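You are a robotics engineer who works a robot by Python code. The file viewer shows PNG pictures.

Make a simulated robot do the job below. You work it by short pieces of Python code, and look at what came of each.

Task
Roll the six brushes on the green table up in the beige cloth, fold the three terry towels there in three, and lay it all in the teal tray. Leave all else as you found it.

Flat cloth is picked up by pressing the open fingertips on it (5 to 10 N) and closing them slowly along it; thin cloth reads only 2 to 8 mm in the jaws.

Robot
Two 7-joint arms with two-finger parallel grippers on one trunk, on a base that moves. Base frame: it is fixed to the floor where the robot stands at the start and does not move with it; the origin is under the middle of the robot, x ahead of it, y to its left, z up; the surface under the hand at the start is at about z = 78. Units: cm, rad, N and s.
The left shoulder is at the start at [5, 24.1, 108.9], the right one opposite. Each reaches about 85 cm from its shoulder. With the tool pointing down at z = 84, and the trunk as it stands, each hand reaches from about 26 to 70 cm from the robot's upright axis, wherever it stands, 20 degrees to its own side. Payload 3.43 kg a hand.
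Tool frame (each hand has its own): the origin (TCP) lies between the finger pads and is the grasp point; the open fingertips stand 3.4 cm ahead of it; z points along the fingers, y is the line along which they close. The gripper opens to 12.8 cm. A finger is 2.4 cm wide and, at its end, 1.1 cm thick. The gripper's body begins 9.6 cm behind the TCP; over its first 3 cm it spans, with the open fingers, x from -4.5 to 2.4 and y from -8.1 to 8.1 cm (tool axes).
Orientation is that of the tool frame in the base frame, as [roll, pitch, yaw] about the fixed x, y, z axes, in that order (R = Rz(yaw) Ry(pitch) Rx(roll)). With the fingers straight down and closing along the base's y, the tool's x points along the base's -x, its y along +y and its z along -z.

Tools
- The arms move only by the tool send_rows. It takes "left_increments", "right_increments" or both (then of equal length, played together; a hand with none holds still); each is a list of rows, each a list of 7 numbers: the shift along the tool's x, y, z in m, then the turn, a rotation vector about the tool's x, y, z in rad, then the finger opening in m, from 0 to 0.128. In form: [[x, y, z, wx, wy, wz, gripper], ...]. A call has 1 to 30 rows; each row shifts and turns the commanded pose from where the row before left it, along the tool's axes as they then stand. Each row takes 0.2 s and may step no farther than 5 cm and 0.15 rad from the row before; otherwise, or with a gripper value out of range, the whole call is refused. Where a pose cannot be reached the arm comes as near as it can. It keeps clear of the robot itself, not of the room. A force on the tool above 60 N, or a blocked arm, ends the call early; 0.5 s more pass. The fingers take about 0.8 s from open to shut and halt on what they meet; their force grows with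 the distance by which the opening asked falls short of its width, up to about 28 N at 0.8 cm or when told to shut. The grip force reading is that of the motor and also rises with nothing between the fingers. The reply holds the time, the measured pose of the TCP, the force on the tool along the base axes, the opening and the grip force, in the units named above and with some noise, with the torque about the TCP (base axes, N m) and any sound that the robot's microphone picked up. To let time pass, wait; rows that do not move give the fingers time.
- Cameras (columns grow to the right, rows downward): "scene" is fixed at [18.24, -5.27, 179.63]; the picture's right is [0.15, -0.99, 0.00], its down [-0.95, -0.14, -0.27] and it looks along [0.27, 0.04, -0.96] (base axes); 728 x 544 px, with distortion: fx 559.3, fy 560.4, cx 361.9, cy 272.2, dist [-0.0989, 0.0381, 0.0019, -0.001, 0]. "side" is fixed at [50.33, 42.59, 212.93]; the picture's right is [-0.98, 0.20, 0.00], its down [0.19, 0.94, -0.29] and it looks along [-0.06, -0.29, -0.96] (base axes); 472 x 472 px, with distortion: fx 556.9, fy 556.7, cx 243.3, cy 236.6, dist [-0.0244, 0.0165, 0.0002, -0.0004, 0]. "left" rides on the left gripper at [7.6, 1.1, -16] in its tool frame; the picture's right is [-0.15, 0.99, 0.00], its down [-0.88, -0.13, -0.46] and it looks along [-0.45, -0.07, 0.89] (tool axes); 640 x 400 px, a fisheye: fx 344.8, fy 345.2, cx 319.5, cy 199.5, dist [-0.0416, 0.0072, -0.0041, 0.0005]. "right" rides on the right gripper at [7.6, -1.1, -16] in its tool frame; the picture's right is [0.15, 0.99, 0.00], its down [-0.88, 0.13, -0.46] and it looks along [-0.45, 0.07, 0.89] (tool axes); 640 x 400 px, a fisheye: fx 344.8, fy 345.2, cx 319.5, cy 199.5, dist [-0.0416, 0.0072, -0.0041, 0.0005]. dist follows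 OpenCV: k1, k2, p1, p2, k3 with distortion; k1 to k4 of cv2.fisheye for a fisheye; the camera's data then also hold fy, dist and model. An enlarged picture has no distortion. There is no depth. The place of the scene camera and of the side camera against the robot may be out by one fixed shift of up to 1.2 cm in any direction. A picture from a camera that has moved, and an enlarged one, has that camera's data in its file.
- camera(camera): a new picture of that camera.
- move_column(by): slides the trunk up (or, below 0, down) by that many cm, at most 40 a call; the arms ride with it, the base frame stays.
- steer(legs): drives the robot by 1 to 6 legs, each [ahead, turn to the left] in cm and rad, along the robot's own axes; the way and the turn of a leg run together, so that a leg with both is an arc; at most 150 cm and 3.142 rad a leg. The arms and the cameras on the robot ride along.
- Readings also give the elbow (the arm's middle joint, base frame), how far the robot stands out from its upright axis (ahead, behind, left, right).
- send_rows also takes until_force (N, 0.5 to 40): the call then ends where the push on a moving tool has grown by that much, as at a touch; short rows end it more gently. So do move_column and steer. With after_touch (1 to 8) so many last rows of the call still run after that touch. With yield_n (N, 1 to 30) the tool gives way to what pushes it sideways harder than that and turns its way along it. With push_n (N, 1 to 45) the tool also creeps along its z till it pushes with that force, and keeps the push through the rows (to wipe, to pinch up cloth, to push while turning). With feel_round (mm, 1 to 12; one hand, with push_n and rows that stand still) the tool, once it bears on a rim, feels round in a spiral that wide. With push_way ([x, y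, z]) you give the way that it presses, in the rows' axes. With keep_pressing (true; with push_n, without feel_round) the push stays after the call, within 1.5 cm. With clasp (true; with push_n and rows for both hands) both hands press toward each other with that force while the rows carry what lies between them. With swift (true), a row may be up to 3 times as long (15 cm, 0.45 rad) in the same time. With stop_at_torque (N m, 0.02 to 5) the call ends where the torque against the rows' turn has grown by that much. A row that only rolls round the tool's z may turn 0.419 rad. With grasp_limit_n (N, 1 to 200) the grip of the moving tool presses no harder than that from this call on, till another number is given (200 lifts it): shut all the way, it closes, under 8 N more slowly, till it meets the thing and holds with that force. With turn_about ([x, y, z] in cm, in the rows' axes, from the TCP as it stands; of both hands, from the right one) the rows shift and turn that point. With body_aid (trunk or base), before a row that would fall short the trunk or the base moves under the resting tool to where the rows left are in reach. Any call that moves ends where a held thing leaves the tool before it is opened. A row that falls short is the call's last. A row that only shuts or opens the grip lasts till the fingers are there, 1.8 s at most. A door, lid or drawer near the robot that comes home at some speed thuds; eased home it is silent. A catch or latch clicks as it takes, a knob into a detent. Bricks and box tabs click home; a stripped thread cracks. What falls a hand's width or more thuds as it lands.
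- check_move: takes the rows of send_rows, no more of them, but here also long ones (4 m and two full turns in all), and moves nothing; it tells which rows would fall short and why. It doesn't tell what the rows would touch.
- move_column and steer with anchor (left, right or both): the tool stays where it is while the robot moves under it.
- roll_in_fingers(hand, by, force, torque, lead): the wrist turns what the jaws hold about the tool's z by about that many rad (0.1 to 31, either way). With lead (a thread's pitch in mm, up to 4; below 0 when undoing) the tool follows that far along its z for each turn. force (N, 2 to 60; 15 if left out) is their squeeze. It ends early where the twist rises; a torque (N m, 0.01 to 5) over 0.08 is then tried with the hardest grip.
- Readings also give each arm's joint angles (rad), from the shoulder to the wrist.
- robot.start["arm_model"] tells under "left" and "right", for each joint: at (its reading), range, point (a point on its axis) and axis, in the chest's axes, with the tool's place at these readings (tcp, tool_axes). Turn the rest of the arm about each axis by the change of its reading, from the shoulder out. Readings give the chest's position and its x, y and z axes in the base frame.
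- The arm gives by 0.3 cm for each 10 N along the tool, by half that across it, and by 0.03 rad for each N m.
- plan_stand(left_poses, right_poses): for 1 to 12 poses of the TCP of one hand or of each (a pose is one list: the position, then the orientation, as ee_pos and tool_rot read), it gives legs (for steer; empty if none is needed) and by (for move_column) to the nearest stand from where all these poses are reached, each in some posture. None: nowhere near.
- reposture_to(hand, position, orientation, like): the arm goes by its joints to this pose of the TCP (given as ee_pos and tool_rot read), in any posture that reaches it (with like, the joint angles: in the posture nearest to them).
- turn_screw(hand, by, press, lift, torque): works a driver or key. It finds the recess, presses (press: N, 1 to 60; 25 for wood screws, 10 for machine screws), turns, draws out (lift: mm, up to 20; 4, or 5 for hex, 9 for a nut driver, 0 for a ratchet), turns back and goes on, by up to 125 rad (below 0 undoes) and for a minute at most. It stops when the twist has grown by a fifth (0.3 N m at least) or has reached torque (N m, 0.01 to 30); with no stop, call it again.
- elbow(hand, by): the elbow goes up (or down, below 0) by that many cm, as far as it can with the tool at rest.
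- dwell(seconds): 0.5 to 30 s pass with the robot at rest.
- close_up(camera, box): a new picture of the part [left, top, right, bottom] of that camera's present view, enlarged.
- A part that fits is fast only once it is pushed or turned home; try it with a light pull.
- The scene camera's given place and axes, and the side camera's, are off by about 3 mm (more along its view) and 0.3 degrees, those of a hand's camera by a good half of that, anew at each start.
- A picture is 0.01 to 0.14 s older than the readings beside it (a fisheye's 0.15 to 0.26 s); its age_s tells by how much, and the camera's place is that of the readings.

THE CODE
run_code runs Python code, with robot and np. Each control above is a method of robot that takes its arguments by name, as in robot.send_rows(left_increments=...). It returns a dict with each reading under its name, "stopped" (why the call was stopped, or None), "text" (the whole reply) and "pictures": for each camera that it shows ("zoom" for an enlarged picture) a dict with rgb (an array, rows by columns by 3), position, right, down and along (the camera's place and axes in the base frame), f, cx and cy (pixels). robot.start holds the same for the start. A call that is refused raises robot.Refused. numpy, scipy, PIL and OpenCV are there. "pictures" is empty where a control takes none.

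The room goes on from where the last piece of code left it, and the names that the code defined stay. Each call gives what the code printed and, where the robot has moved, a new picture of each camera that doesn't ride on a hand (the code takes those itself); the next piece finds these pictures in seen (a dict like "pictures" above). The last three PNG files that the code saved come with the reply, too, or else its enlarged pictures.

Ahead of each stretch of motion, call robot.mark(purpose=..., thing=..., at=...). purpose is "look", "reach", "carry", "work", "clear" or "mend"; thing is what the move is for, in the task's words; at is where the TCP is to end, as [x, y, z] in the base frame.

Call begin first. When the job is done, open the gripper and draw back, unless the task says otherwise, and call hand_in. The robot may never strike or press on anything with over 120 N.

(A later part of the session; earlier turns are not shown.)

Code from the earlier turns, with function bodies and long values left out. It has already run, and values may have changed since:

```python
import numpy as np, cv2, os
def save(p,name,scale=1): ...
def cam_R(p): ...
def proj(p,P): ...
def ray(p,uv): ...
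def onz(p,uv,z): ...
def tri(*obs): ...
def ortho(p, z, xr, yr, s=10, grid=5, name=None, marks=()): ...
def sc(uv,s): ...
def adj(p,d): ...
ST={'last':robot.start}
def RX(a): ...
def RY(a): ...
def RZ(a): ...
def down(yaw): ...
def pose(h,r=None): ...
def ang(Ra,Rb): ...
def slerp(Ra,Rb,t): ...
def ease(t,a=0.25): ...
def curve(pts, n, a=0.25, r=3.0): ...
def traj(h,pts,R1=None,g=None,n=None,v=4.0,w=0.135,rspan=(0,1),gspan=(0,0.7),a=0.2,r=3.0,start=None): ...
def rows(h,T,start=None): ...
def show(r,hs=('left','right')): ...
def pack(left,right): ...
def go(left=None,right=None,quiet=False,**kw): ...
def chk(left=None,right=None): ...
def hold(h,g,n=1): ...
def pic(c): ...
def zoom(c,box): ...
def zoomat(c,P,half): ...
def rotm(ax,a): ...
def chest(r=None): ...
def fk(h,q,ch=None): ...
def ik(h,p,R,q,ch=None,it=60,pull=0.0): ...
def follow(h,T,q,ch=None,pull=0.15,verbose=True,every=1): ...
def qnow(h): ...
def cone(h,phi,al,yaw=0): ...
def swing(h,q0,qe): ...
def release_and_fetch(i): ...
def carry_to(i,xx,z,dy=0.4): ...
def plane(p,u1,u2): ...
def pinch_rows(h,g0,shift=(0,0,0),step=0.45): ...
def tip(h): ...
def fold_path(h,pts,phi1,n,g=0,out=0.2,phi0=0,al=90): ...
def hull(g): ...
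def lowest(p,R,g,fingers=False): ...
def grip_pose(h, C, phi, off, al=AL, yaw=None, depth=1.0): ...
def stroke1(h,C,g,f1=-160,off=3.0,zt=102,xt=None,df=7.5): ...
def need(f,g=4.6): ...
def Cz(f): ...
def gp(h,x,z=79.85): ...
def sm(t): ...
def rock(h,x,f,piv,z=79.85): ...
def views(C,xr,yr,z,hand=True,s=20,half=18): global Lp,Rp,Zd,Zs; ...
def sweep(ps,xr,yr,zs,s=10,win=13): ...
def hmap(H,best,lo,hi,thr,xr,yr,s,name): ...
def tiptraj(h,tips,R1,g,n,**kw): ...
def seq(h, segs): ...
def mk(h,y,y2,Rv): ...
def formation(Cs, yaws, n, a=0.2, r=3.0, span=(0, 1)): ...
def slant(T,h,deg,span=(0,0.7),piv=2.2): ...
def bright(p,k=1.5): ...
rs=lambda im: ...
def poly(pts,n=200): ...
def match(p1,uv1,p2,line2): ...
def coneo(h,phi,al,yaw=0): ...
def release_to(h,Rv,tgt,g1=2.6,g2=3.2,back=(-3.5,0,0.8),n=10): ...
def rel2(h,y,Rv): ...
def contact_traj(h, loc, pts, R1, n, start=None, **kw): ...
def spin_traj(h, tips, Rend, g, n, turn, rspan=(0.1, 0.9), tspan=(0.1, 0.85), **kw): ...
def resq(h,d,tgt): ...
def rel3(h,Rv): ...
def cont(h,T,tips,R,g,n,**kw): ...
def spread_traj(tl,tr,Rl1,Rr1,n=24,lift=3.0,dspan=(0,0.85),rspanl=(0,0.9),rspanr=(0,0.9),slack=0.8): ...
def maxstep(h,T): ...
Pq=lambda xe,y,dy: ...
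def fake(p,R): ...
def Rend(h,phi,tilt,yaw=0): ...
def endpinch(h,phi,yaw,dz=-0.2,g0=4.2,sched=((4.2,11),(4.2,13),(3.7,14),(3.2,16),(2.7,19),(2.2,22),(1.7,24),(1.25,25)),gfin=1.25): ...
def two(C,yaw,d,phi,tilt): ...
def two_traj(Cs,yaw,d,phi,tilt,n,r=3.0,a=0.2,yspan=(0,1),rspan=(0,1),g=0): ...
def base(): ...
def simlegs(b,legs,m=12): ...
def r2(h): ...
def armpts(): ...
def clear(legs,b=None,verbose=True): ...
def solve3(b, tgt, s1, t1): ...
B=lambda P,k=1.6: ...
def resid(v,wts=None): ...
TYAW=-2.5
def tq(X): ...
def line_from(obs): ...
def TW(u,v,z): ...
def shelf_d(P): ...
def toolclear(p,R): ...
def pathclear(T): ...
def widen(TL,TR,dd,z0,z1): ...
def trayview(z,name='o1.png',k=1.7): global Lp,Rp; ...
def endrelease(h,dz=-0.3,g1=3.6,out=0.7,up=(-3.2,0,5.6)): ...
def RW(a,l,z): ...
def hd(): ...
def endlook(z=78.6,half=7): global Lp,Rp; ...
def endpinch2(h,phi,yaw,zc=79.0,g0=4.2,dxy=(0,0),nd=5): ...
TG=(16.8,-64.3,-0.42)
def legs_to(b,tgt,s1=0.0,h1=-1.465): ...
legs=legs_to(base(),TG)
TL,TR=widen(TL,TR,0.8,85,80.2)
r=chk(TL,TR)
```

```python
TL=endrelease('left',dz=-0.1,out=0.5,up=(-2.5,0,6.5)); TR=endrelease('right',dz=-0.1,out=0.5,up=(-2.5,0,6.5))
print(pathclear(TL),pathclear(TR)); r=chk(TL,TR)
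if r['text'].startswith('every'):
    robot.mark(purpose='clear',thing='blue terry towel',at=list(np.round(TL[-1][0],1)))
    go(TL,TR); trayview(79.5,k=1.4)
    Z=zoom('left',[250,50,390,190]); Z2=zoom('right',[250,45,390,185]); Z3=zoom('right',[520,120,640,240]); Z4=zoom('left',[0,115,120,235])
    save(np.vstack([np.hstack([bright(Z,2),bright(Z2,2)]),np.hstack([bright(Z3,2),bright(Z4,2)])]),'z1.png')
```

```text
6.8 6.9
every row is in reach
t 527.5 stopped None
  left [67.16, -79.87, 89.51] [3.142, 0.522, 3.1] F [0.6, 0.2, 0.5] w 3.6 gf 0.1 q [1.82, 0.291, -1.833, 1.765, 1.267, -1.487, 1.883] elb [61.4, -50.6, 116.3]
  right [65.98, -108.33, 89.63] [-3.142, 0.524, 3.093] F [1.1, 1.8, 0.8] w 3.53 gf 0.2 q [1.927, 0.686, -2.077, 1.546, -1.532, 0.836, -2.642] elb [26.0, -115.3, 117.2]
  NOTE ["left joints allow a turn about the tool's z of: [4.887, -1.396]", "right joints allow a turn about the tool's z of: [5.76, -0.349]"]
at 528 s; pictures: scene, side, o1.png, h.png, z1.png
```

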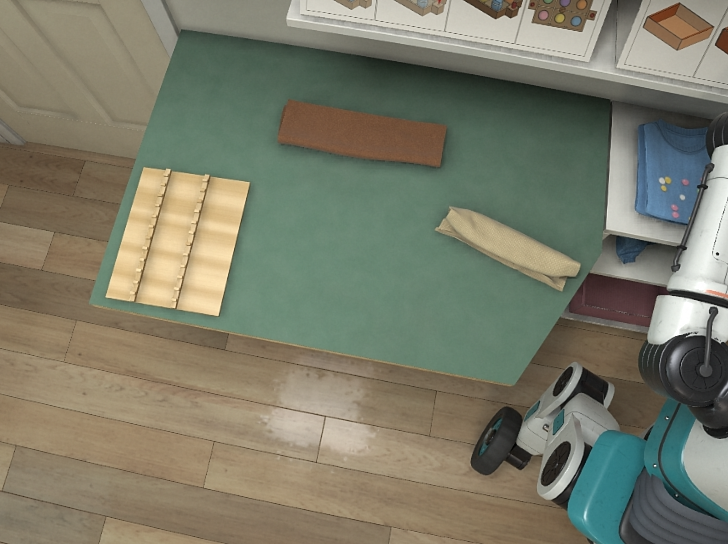

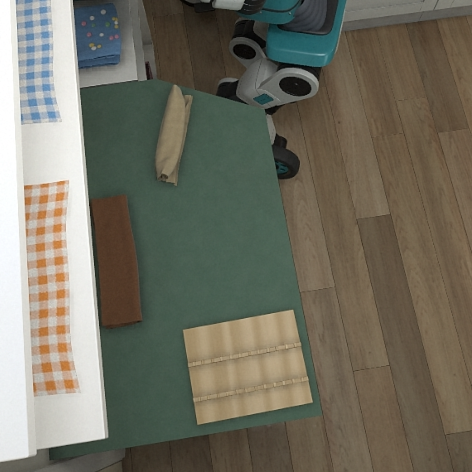

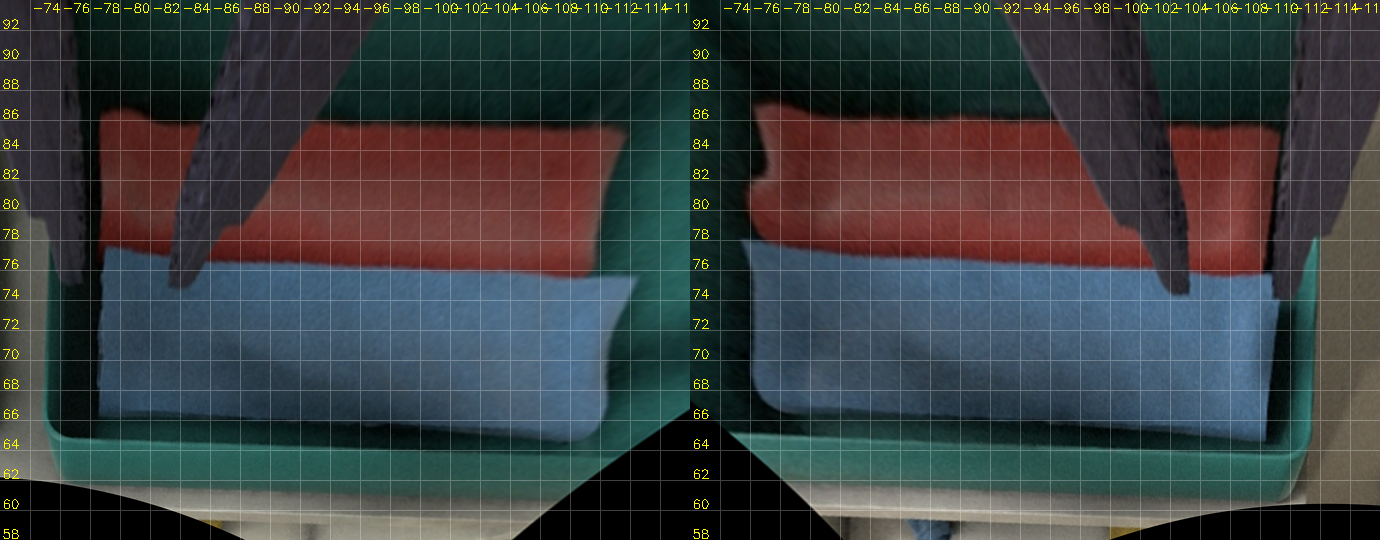

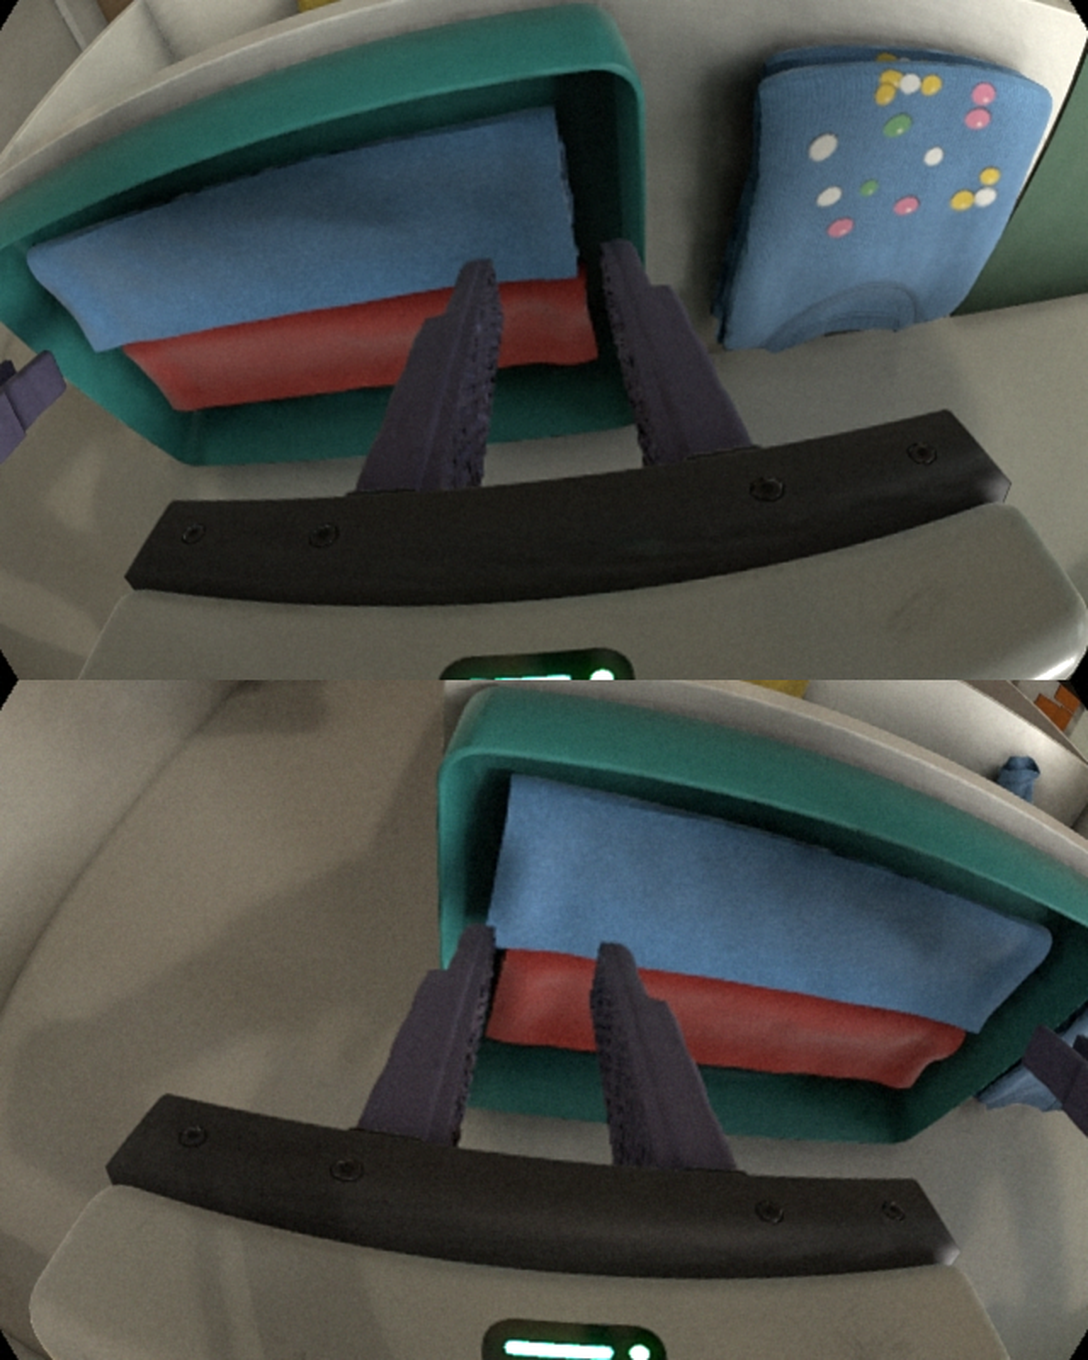

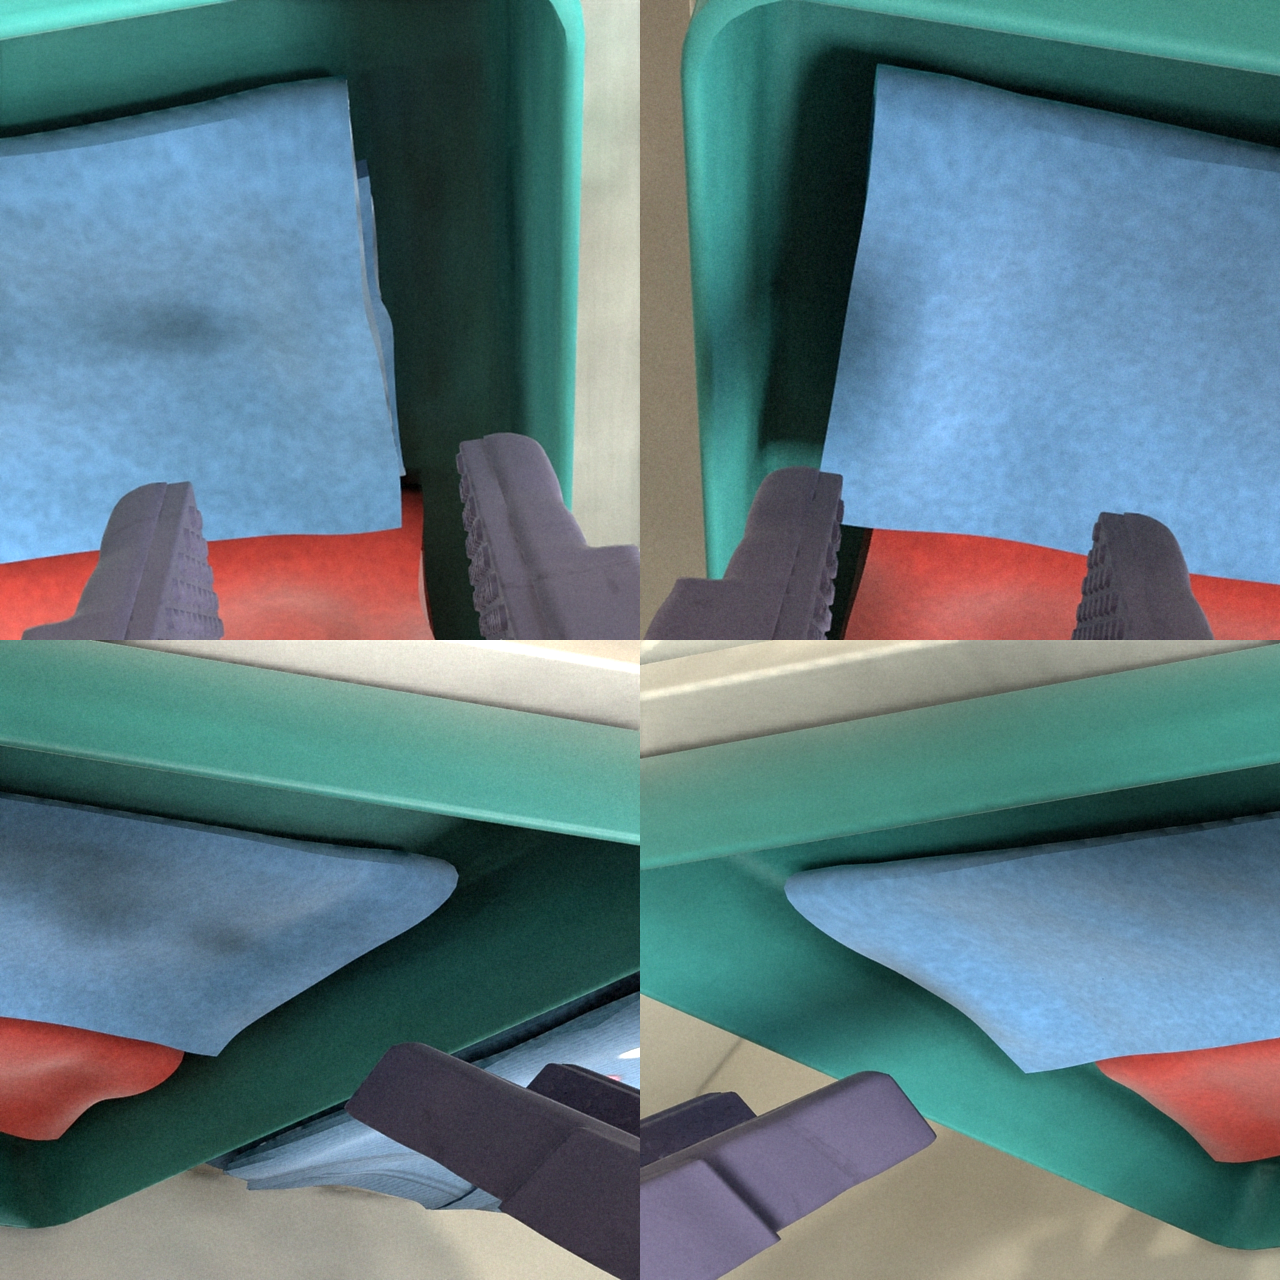

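```python
TL,TR=two_traj([(63,-91.5,92.5),RW(45,0,96)],hd()+2,29.0,-26,7,10,r=4,yspan=(0.2,1),rspan=(0.2,1),g=4.2)
print(pathclear(TL),pathclear(TR),maxstep('left',TL),maxstep('right',TR))
r=chk(TL,TR)
if r['text'].startswith('every'):
    robot.mark(purpose='clear',thing='blue terry towel',at=list(np.round(TL[-1][0],1)))
    go(TL,TR)
    trayview(79.6,k=1.4)
    b=base(); legsB=[[-30.6,round(-1.465-b[2],3)],[-45,0],[12,1.465]]
    S,res=clear(legsB)
    if res['table'][0]>3 and res['left_elb'][0]>3 and res['counter'][0]>5:
        robot.mark(purpose='reach',thing='brown terry towel (folded)',at=[47,11,99])
        r=robot.steer(legs=legsB); ST['last']=r; show(r); print(r['robot x, y, heading'],r['chest position'])
        Zs=zoomat('scene',(74,3,79),20); Zd=zoomat('side',(74,3,79),20)
        xr,yr=(66,84),(-18,24)
        save(np.vstack([ortho(Zs,79.0,xr,yr,s=24,grid=2),ortho(B(Zd,1.5),79.0,xr,yr,s=24,grid=2)]),'o2.png')
```

```text
4.6 7.3 (np.float64(2.1), np.float64(0.059)) (np.float64(2.84), np.float64(0.057))
every row is in reach
t 530.0 stopped None
  left [62.47, -69.17, 99.06] [-3.005, 0.454, 2.812] F [-0.5, 0.0, 0.1] w 4.2 gf 0.1 q [1.988, 0.846, -1.62, 2.231, 1.513, -1.433, 1.473] elb [59.2, -33.3, 118.1]
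  right [51.05, -96.73, 98.99] [3.005, 0.452, 2.697] F [2.3, 0.5, -0.5] w 4.17 gf 0.1 q [2.328, 0.815, -2.023, 2.199, -1.501, 1.143, -1.805] elb [18.4, -115.3, 124.2]
  NOTE ["left joints allow a turn about the tool's z of: [4.363, -1.396]", "right joints allow a turn about the tool's z of: [4.887, -1.047]"]
[[0.03, -41.27, -1.46], [-4.72, 3.48, -1.46], [3.43, -3.85, 0.0]] {'table': (4.0, 33), 'cab': (23.9, 4), 'counter': (10.7, 4), 'bin': (41.9, 4), 'left_elb': (5.3, 2, 118), 'left_wr': (10.0, 0, 120), 'right_elb': (39.1, 36, 124), 'right_wr': (22.0, 0, 120)}
t 539.0 stopped None
  left [46.45, 10.86, 99.05] [-3.009, 0.452, -3.061] F [0.4, 1.4, 0.2] w 4.2 gf 0.1 q [1.986, 0.841, -1.616, 2.229, 1.513, -1.438, 1.475] elb [29.2, 42.4, 118.1]
  right [47.06, -18.87, 98.97] [3.005, 0.452, 3.107] F [-0.5, 2.7, 0.7] w 4.17 gf 0.0 q [2.325, 0.813, -2.021, 2.197, -1.501, 1.143, -1.805] elb [24.6, -48.9, 124.2]
[3.16, -2.82, -0.014] [3.21, -3.15, 109.31]
at 539 s; pictures: scene, side, o1.png, h.png, o2.png
```

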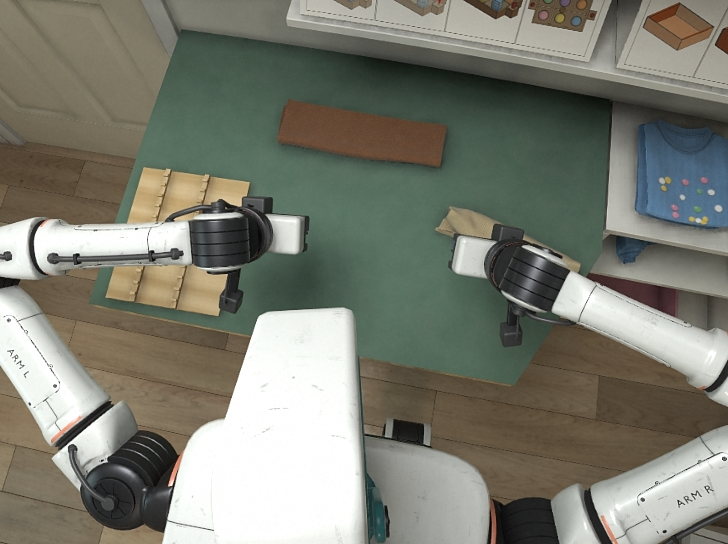

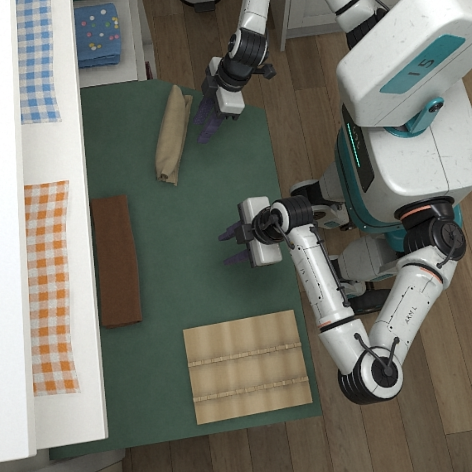

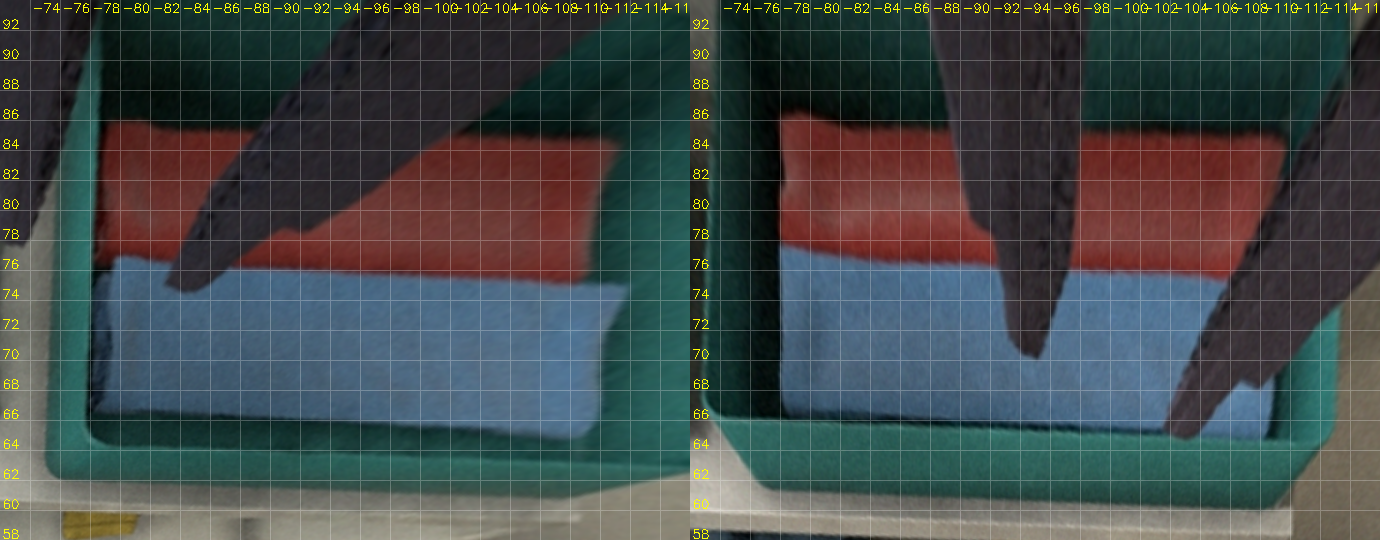

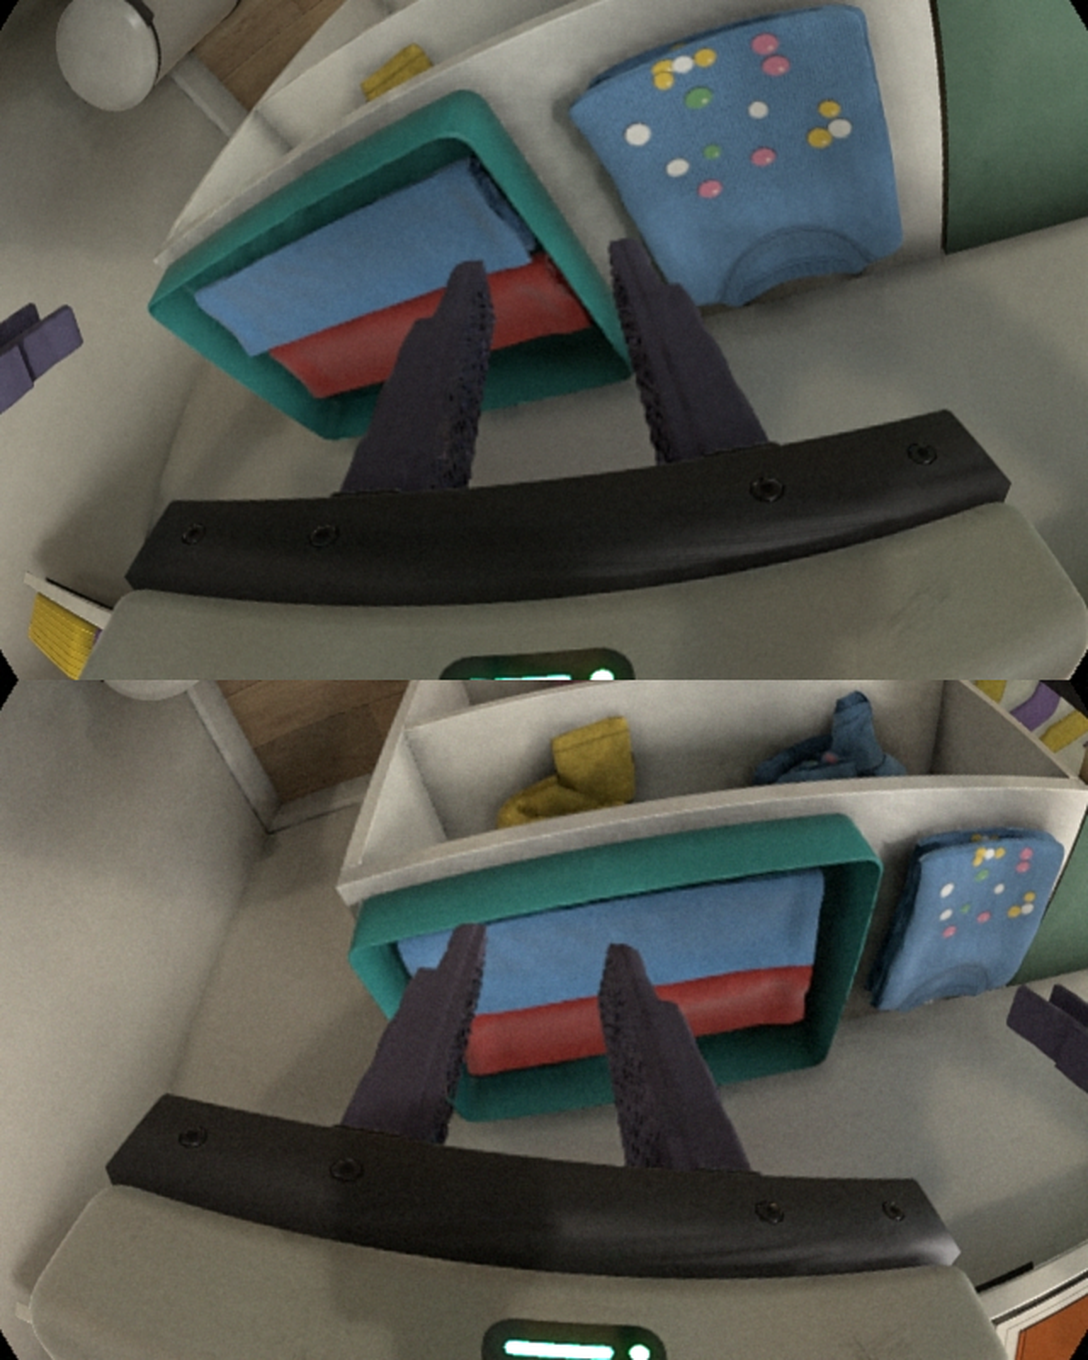

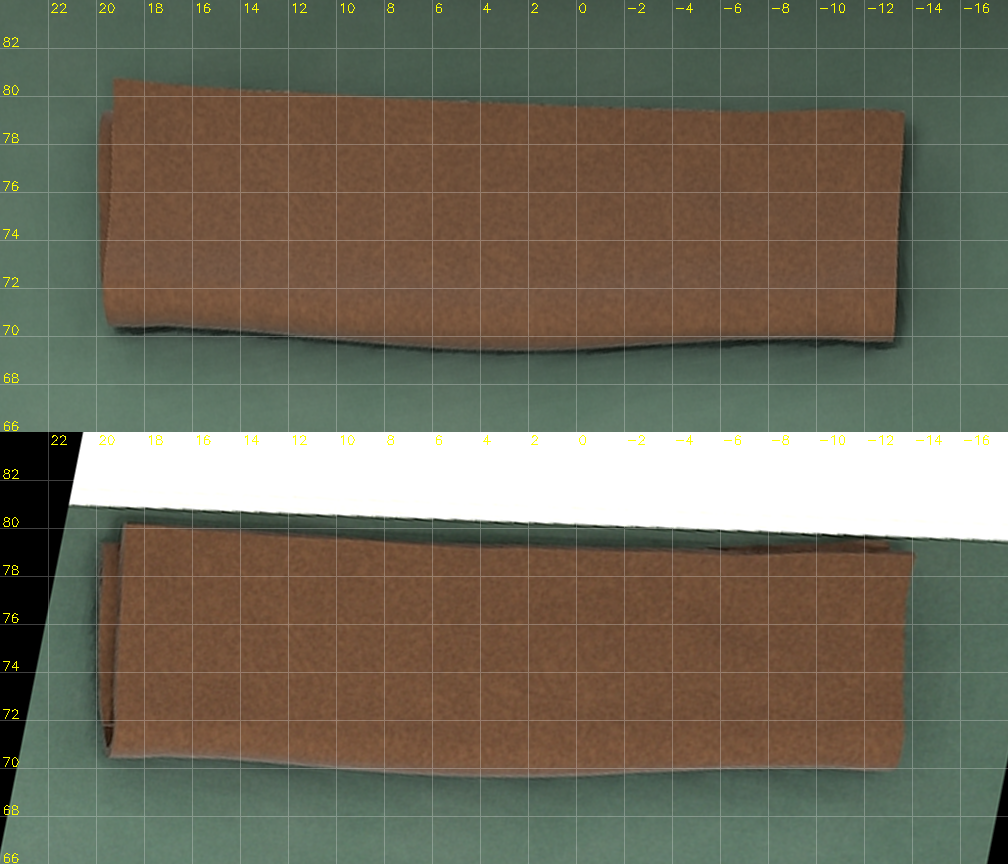

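```python
a=np.array([75.5,18.05]); c=np.array([75.1,-11.55])
TL=seq('left',[dict(tips=[(a[0]-1.5,a[1],84),(*a,82.3)],R=Rend('left',-28,10,-1),g=4.6,n=11,r=5,rspan=(0,0.7))]); TR=seq('right',[dict(tips=[(c[0]-1.5,c[1],84),(*c,82.3)],R=Rend('right',-28,10,-1),g=4.6,n=11,r=5,rspan=(0,0.7))])
print(pathclear(TL),pathclear(TR),maxstep('left',TL),maxstep('right',TR)); follow('left',TL,qnow('left'),every=5,pull=0); follow('right',TR,qnow('right'),every=5,pull=0)
r=chk(TL,TR)
if r['text'].startswith('every') and min(pathclear(TL),pathclear(TR))>2.5:
    robot.mark(purpose='reach',thing='brown terry towel (folded, its ends)',at=list(np.round(TL[-1][0],1)))
    go(TL,TR); endlook(79.0)
```

```text
5.6 4.6 (np.float64(3.62), np.float64(0.012)) (np.float64(3.5), np.float64(0.013))
0 [47.2 11.1 98.7] [ 1.97  0.85 -1.62  2.21  1.5  -1.42  1.45] err 0.00 0.000 margin 0.30 elb [ 29.  42. 118.] wr [ 37.  13. 120.]
5 [62.  15.5 91.8] [ 1.75  0.81 -1.71  1.73  1.38 -1.13  1.03] err 0.00 0.000 margin 0.78 elb [ 31.  42. 113.] wr [ 51.  19. 112.]
10 [73.9 18.6 85.3] [ 1.57  0.57 -1.69  1.07  1.52 -0.95  0.59] err 0.00 0.000 margin 0.87 elb [ 36.  35. 109.] wr [ 63.  22. 106.]
0 [ 47.8 -18.7  98.6] [ 2.31  0.8  -2.03  2.18 -1.51  1.13 -1.81] err 0.00 0.000 margin 0.34 elb [ 25. -49. 124.] wr [ 37. -22. 120.]
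5 [ 62.  -14.8  91.8] [ 2.    0.51 -2.06  1.65 -1.6   0.92 -1.92] err 0.00 0.000 margin 0.50 elb [ 33. -41. 120.] wr [ 51. -18. 112.]
10 [ 73.5 -12.   85.3] [ 1.7   0.2  -2.    0.96 -1.47  0.85 -2.29] err 0.00 0.000 margin 0.57 elb [ 38. -32. 113.] wr [ 62. -15. 106.]
every row is in reach
t 541.6 stopped None
  left [73.89, 18.63, 85.21] [-2.946, 0.478, -3.068] F [-1.5, 1.3, 1.0] w 4.51 gf 0.0 q [1.555, 0.569, -1.67, 1.073, 1.501, -0.965, 0.583] elb [36.0, 35.5, 108.7]
  right [73.52, -12.02, 85.19] [2.946, 0.476, 3.037] F [-0.3, 3.0, 0.9] w 4.44 gf 0.1 q [1.693, 0.202, -1.988, 0.956, -1.475, 0.859, -2.3] elb [38.4, -32.2, 112.3]
  NOTE ["left joints allow a turn about the tool's z of: [3.491, -2.443]", "right joints allow a turn about the tool's z of: [5.411, -0.698]"]
at 542 s; pictures: scene, side, o1.png
```

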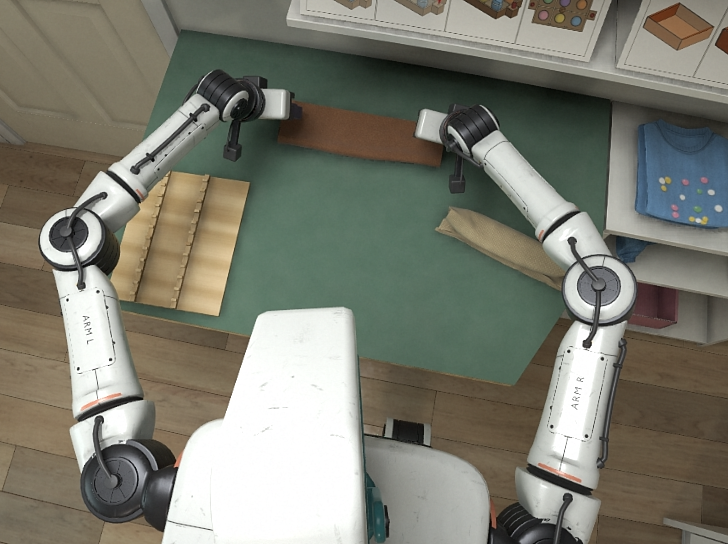

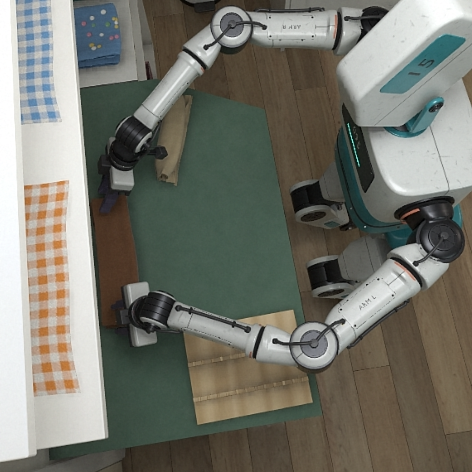

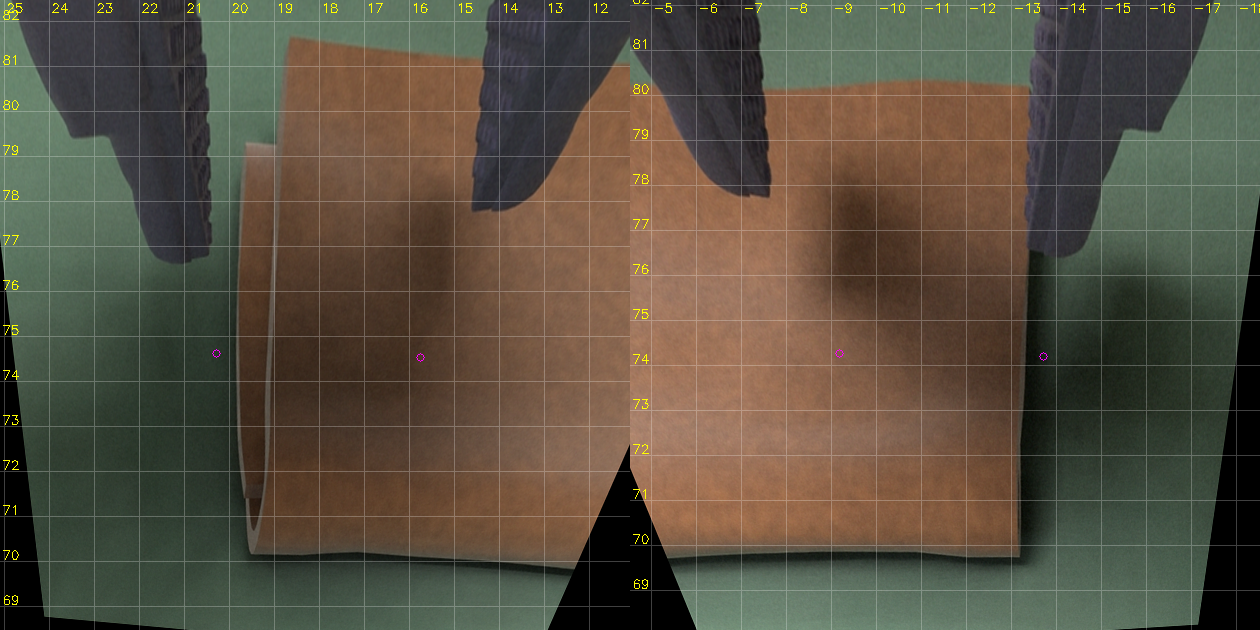

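```python
def endpinch3(h,phi,yaw,zc=79.0,g0=4.6,t0=10.7,sched=((4.1,11.7),(3.6,13.2),(3.1,15.2),(2.6,18),(2.15,20.5),(1.7,23),(1.25,24)),nd=5):
    p,R=pose(h); s=-1 if h=='left' else 1
    c0=p+R@np.array([1.0,s*g0/2,3.4]); c0[2]=zc
    R0=Rend(h,phi,t0,yaw); T=traj(h,[c0-R0@np.array([1.0,s*g0/2,3.4])],R0,g0,n=nd,a=0.35); T+=[T[-1]]
    for g,t in sched:
        Rk=Rend(h,phi,t,yaw); T.append((c0-Rk@np.array([1.0,s*g/2,3.4]),Rk,g))
    return T+[(T[-1][0],T[-1][1],0)]
TL=endpinch3('left',-28,-1,zc=78.95); TR=endpinch3('right',-28,-1,zc=78.95)
r=chk(TL,TR)
if r['text'].startswith('every'):
    robot.mark(purpose='reach',thing='brown terry towel (folded, its ends)',at=list(np.round(TL[-1][0],1)))
    go(TL,TR)
    Z=zoom('left',[230,80,410,260]); Z2=zoom('right',[230,80,410,260]); save(np.hstack([bright(Z,1.4),bright(Z2,1.4)]),'z1.png')
    Zd=zoomat('side',tip('right'),7); Zd2=zoomat('side',tip('left'),7); save(np.hstack([bright(Zd2,1.5),bright(Zd,1.5)]),'zd.png',1.3)
    print(tip('left'),tip('right'))
```

```text
every row is in reach
t 545.6 stopped None
  left [73.83, 17.76, 81.98] [-2.674, 0.45, -2.941] F [-1.4, 1.9, 3.2] w 0.91 gf 19.3 q [1.412, 0.62, -1.564, 1.028, 1.695, -0.817, 0.433] elb [34.9, 36.9, 105.2]
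  right [73.52, -11.23, 82.05] [2.672, 0.45, 2.904] F [-0.2, 2.5, 4.0] w 0.94 gf 25.8 q [1.567, 0.309, -1.89, 0.997, -1.417, 0.663, -2.351] elb [37.9, -35.4, 108.6]
  NOTE ["left joints allow a turn about the tool's z of: [3.316, -2.618]", "right joints allow a turn about the tool's z of: [5.76, -0.524]"]
[75.42901623 16.52125424 79.2471158 ] [ 75.16387462 -10.04504121  79.31988115]
at 546 s; pictures: scene, side, z1.png, zd.png
```

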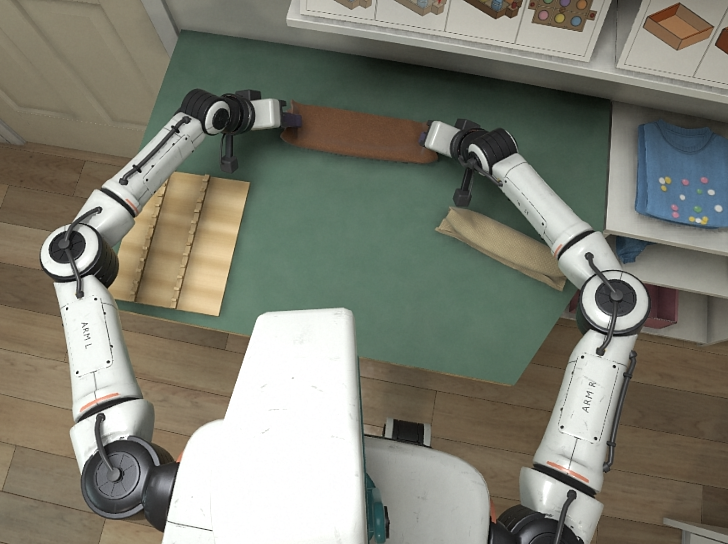

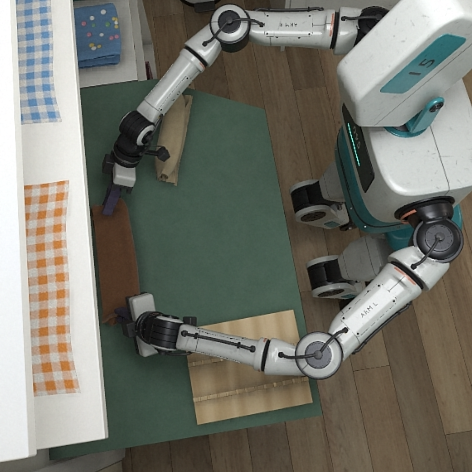

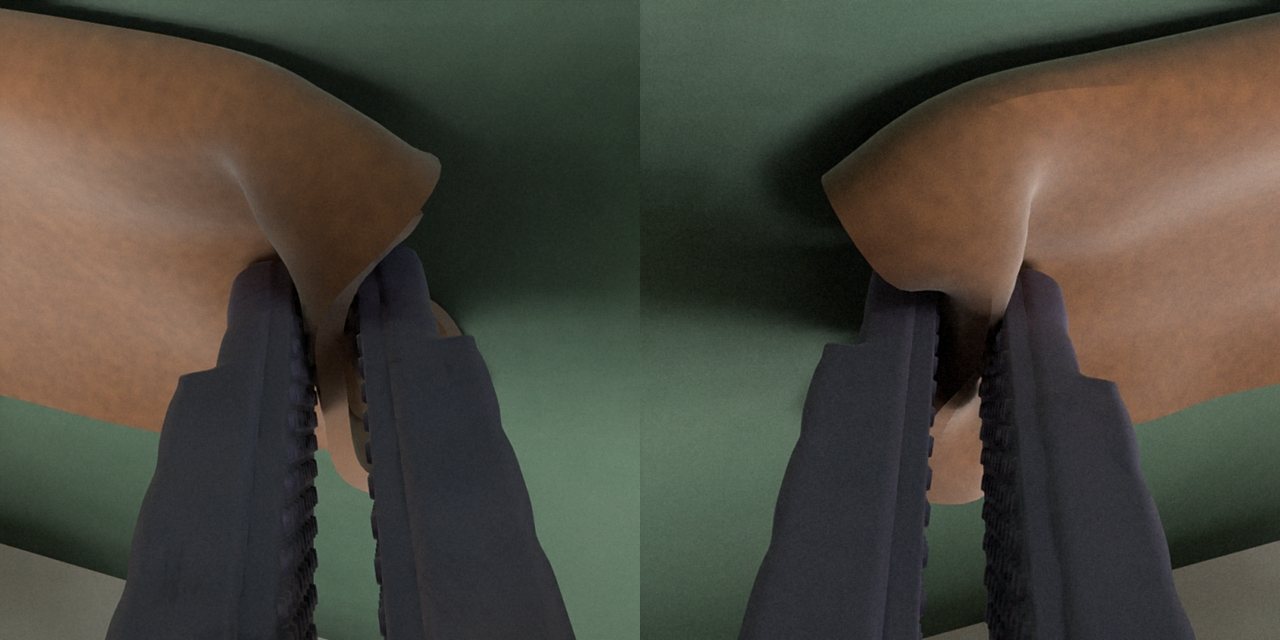

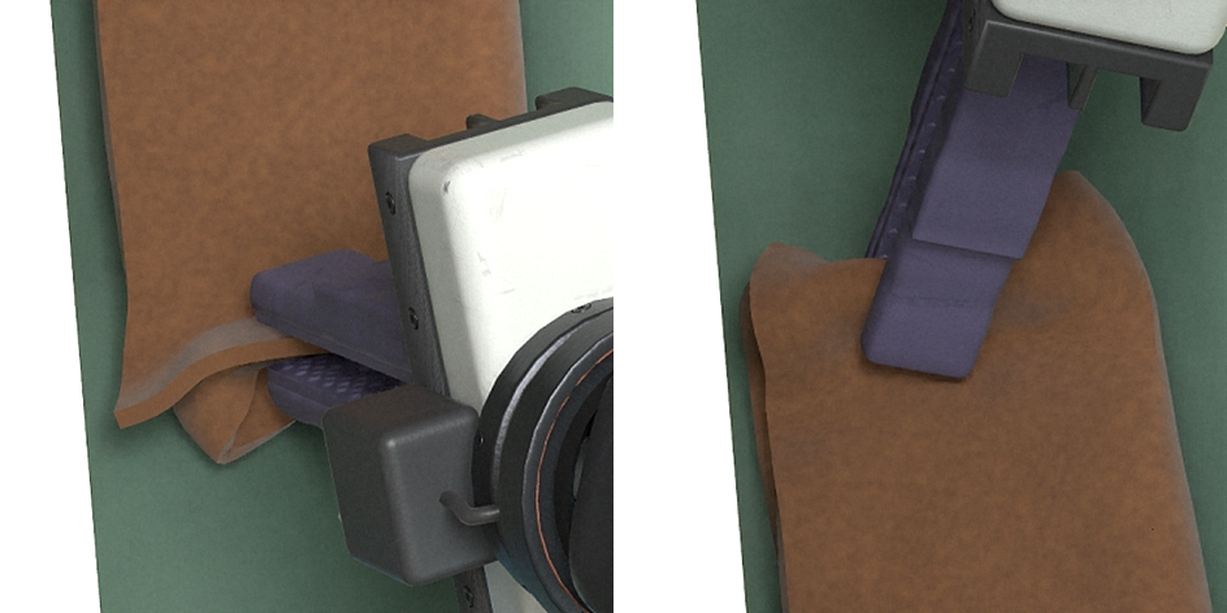

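```python
TL,TR=two_traj([(74.3,3.2,84.5),(63,1,91),RW(45,0,96.5)],hd()+3,26.0,-27,8,13,r=4,rspan=(0.1,0.8))
print(pathclear(TL),pathclear(TR),maxstep('left',TL),maxstep('right',TR))
r=chk(TL,TR)
if r['text'].startswith('every') and min(pathclear(TL),pathclear(TR))>2.5:
    robot.mark(purpose='carry',thing='brown terry towel',at=list(np.round(TL[-1][0],1)))
    go(TL,TR)
    Z=zoom('left',[230,80,410,260]); Z2=zoom('right',[230,80,410,260]); save(np.hstack([bright(Z,1.4),bright(Z2,1.4)]),'z1.png')
    Zd=zoomat('side',tip('right'),7); Zd2=zoomat('side',tip('left'),7); save(np.hstack([bright(Zd2,1.5),bright(Zd,1.5)]),'zd.png',1.3)
    legs=legs_to(base(),TG,s1=-12); print(legs); S,res=clear(legs)
```

```text
7.2 5.9 (np.float64(3.42), np.float64(0.039)) (np.float64(3.26), np.float64(0.039))
every row is in reach
t 548.7 stopped None
  left [46.19, 10.06, 99.53] [-2.979, 0.463, -3.035] F [0.1, 0.6, 0.8] w 0.84 gf 17.0 q [1.965, 0.833, -1.578, 2.243, 1.503, -1.445, 1.518] elb [29.6, 42.2, 117.9]
  right [47.16, -16.88, 99.47] [2.986, 0.464, 3.112] F [0.2, 2.1, -0.4] w 0.88 gf 23.7 q [2.295, 0.773, -1.97, 2.187, -1.511, 1.141, -1.766] elb [25.6, -47.9, 124.3]
  NOTE ["left joints allow a turn about the tool's z of: [4.538, -1.396]", "right joints allow a turn about the tool's z of: [4.887, -1.222]"]
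[[-12, np.float64(-1.451)], [45.9, 0], [30.1, 1.045]]
[[-4.94, 4.58, -1.46], [-0.09, -41.07, -1.46], [16.81, -64.33, -0.42]] {'table': (4.2, 4), 'cab': (16.7, 36), 'counter': (9.2, 34), 'bin': (37.8, 36), 'left_elb': (5.6, 34, 118), 'left_wr': (11.2, 36, 120), 'right_elb': (38.8, 0, 124), 'right_wr': (21.8, 36, 120)}
at 549 s; pictures: scene, side, z1.png, zd.png
```

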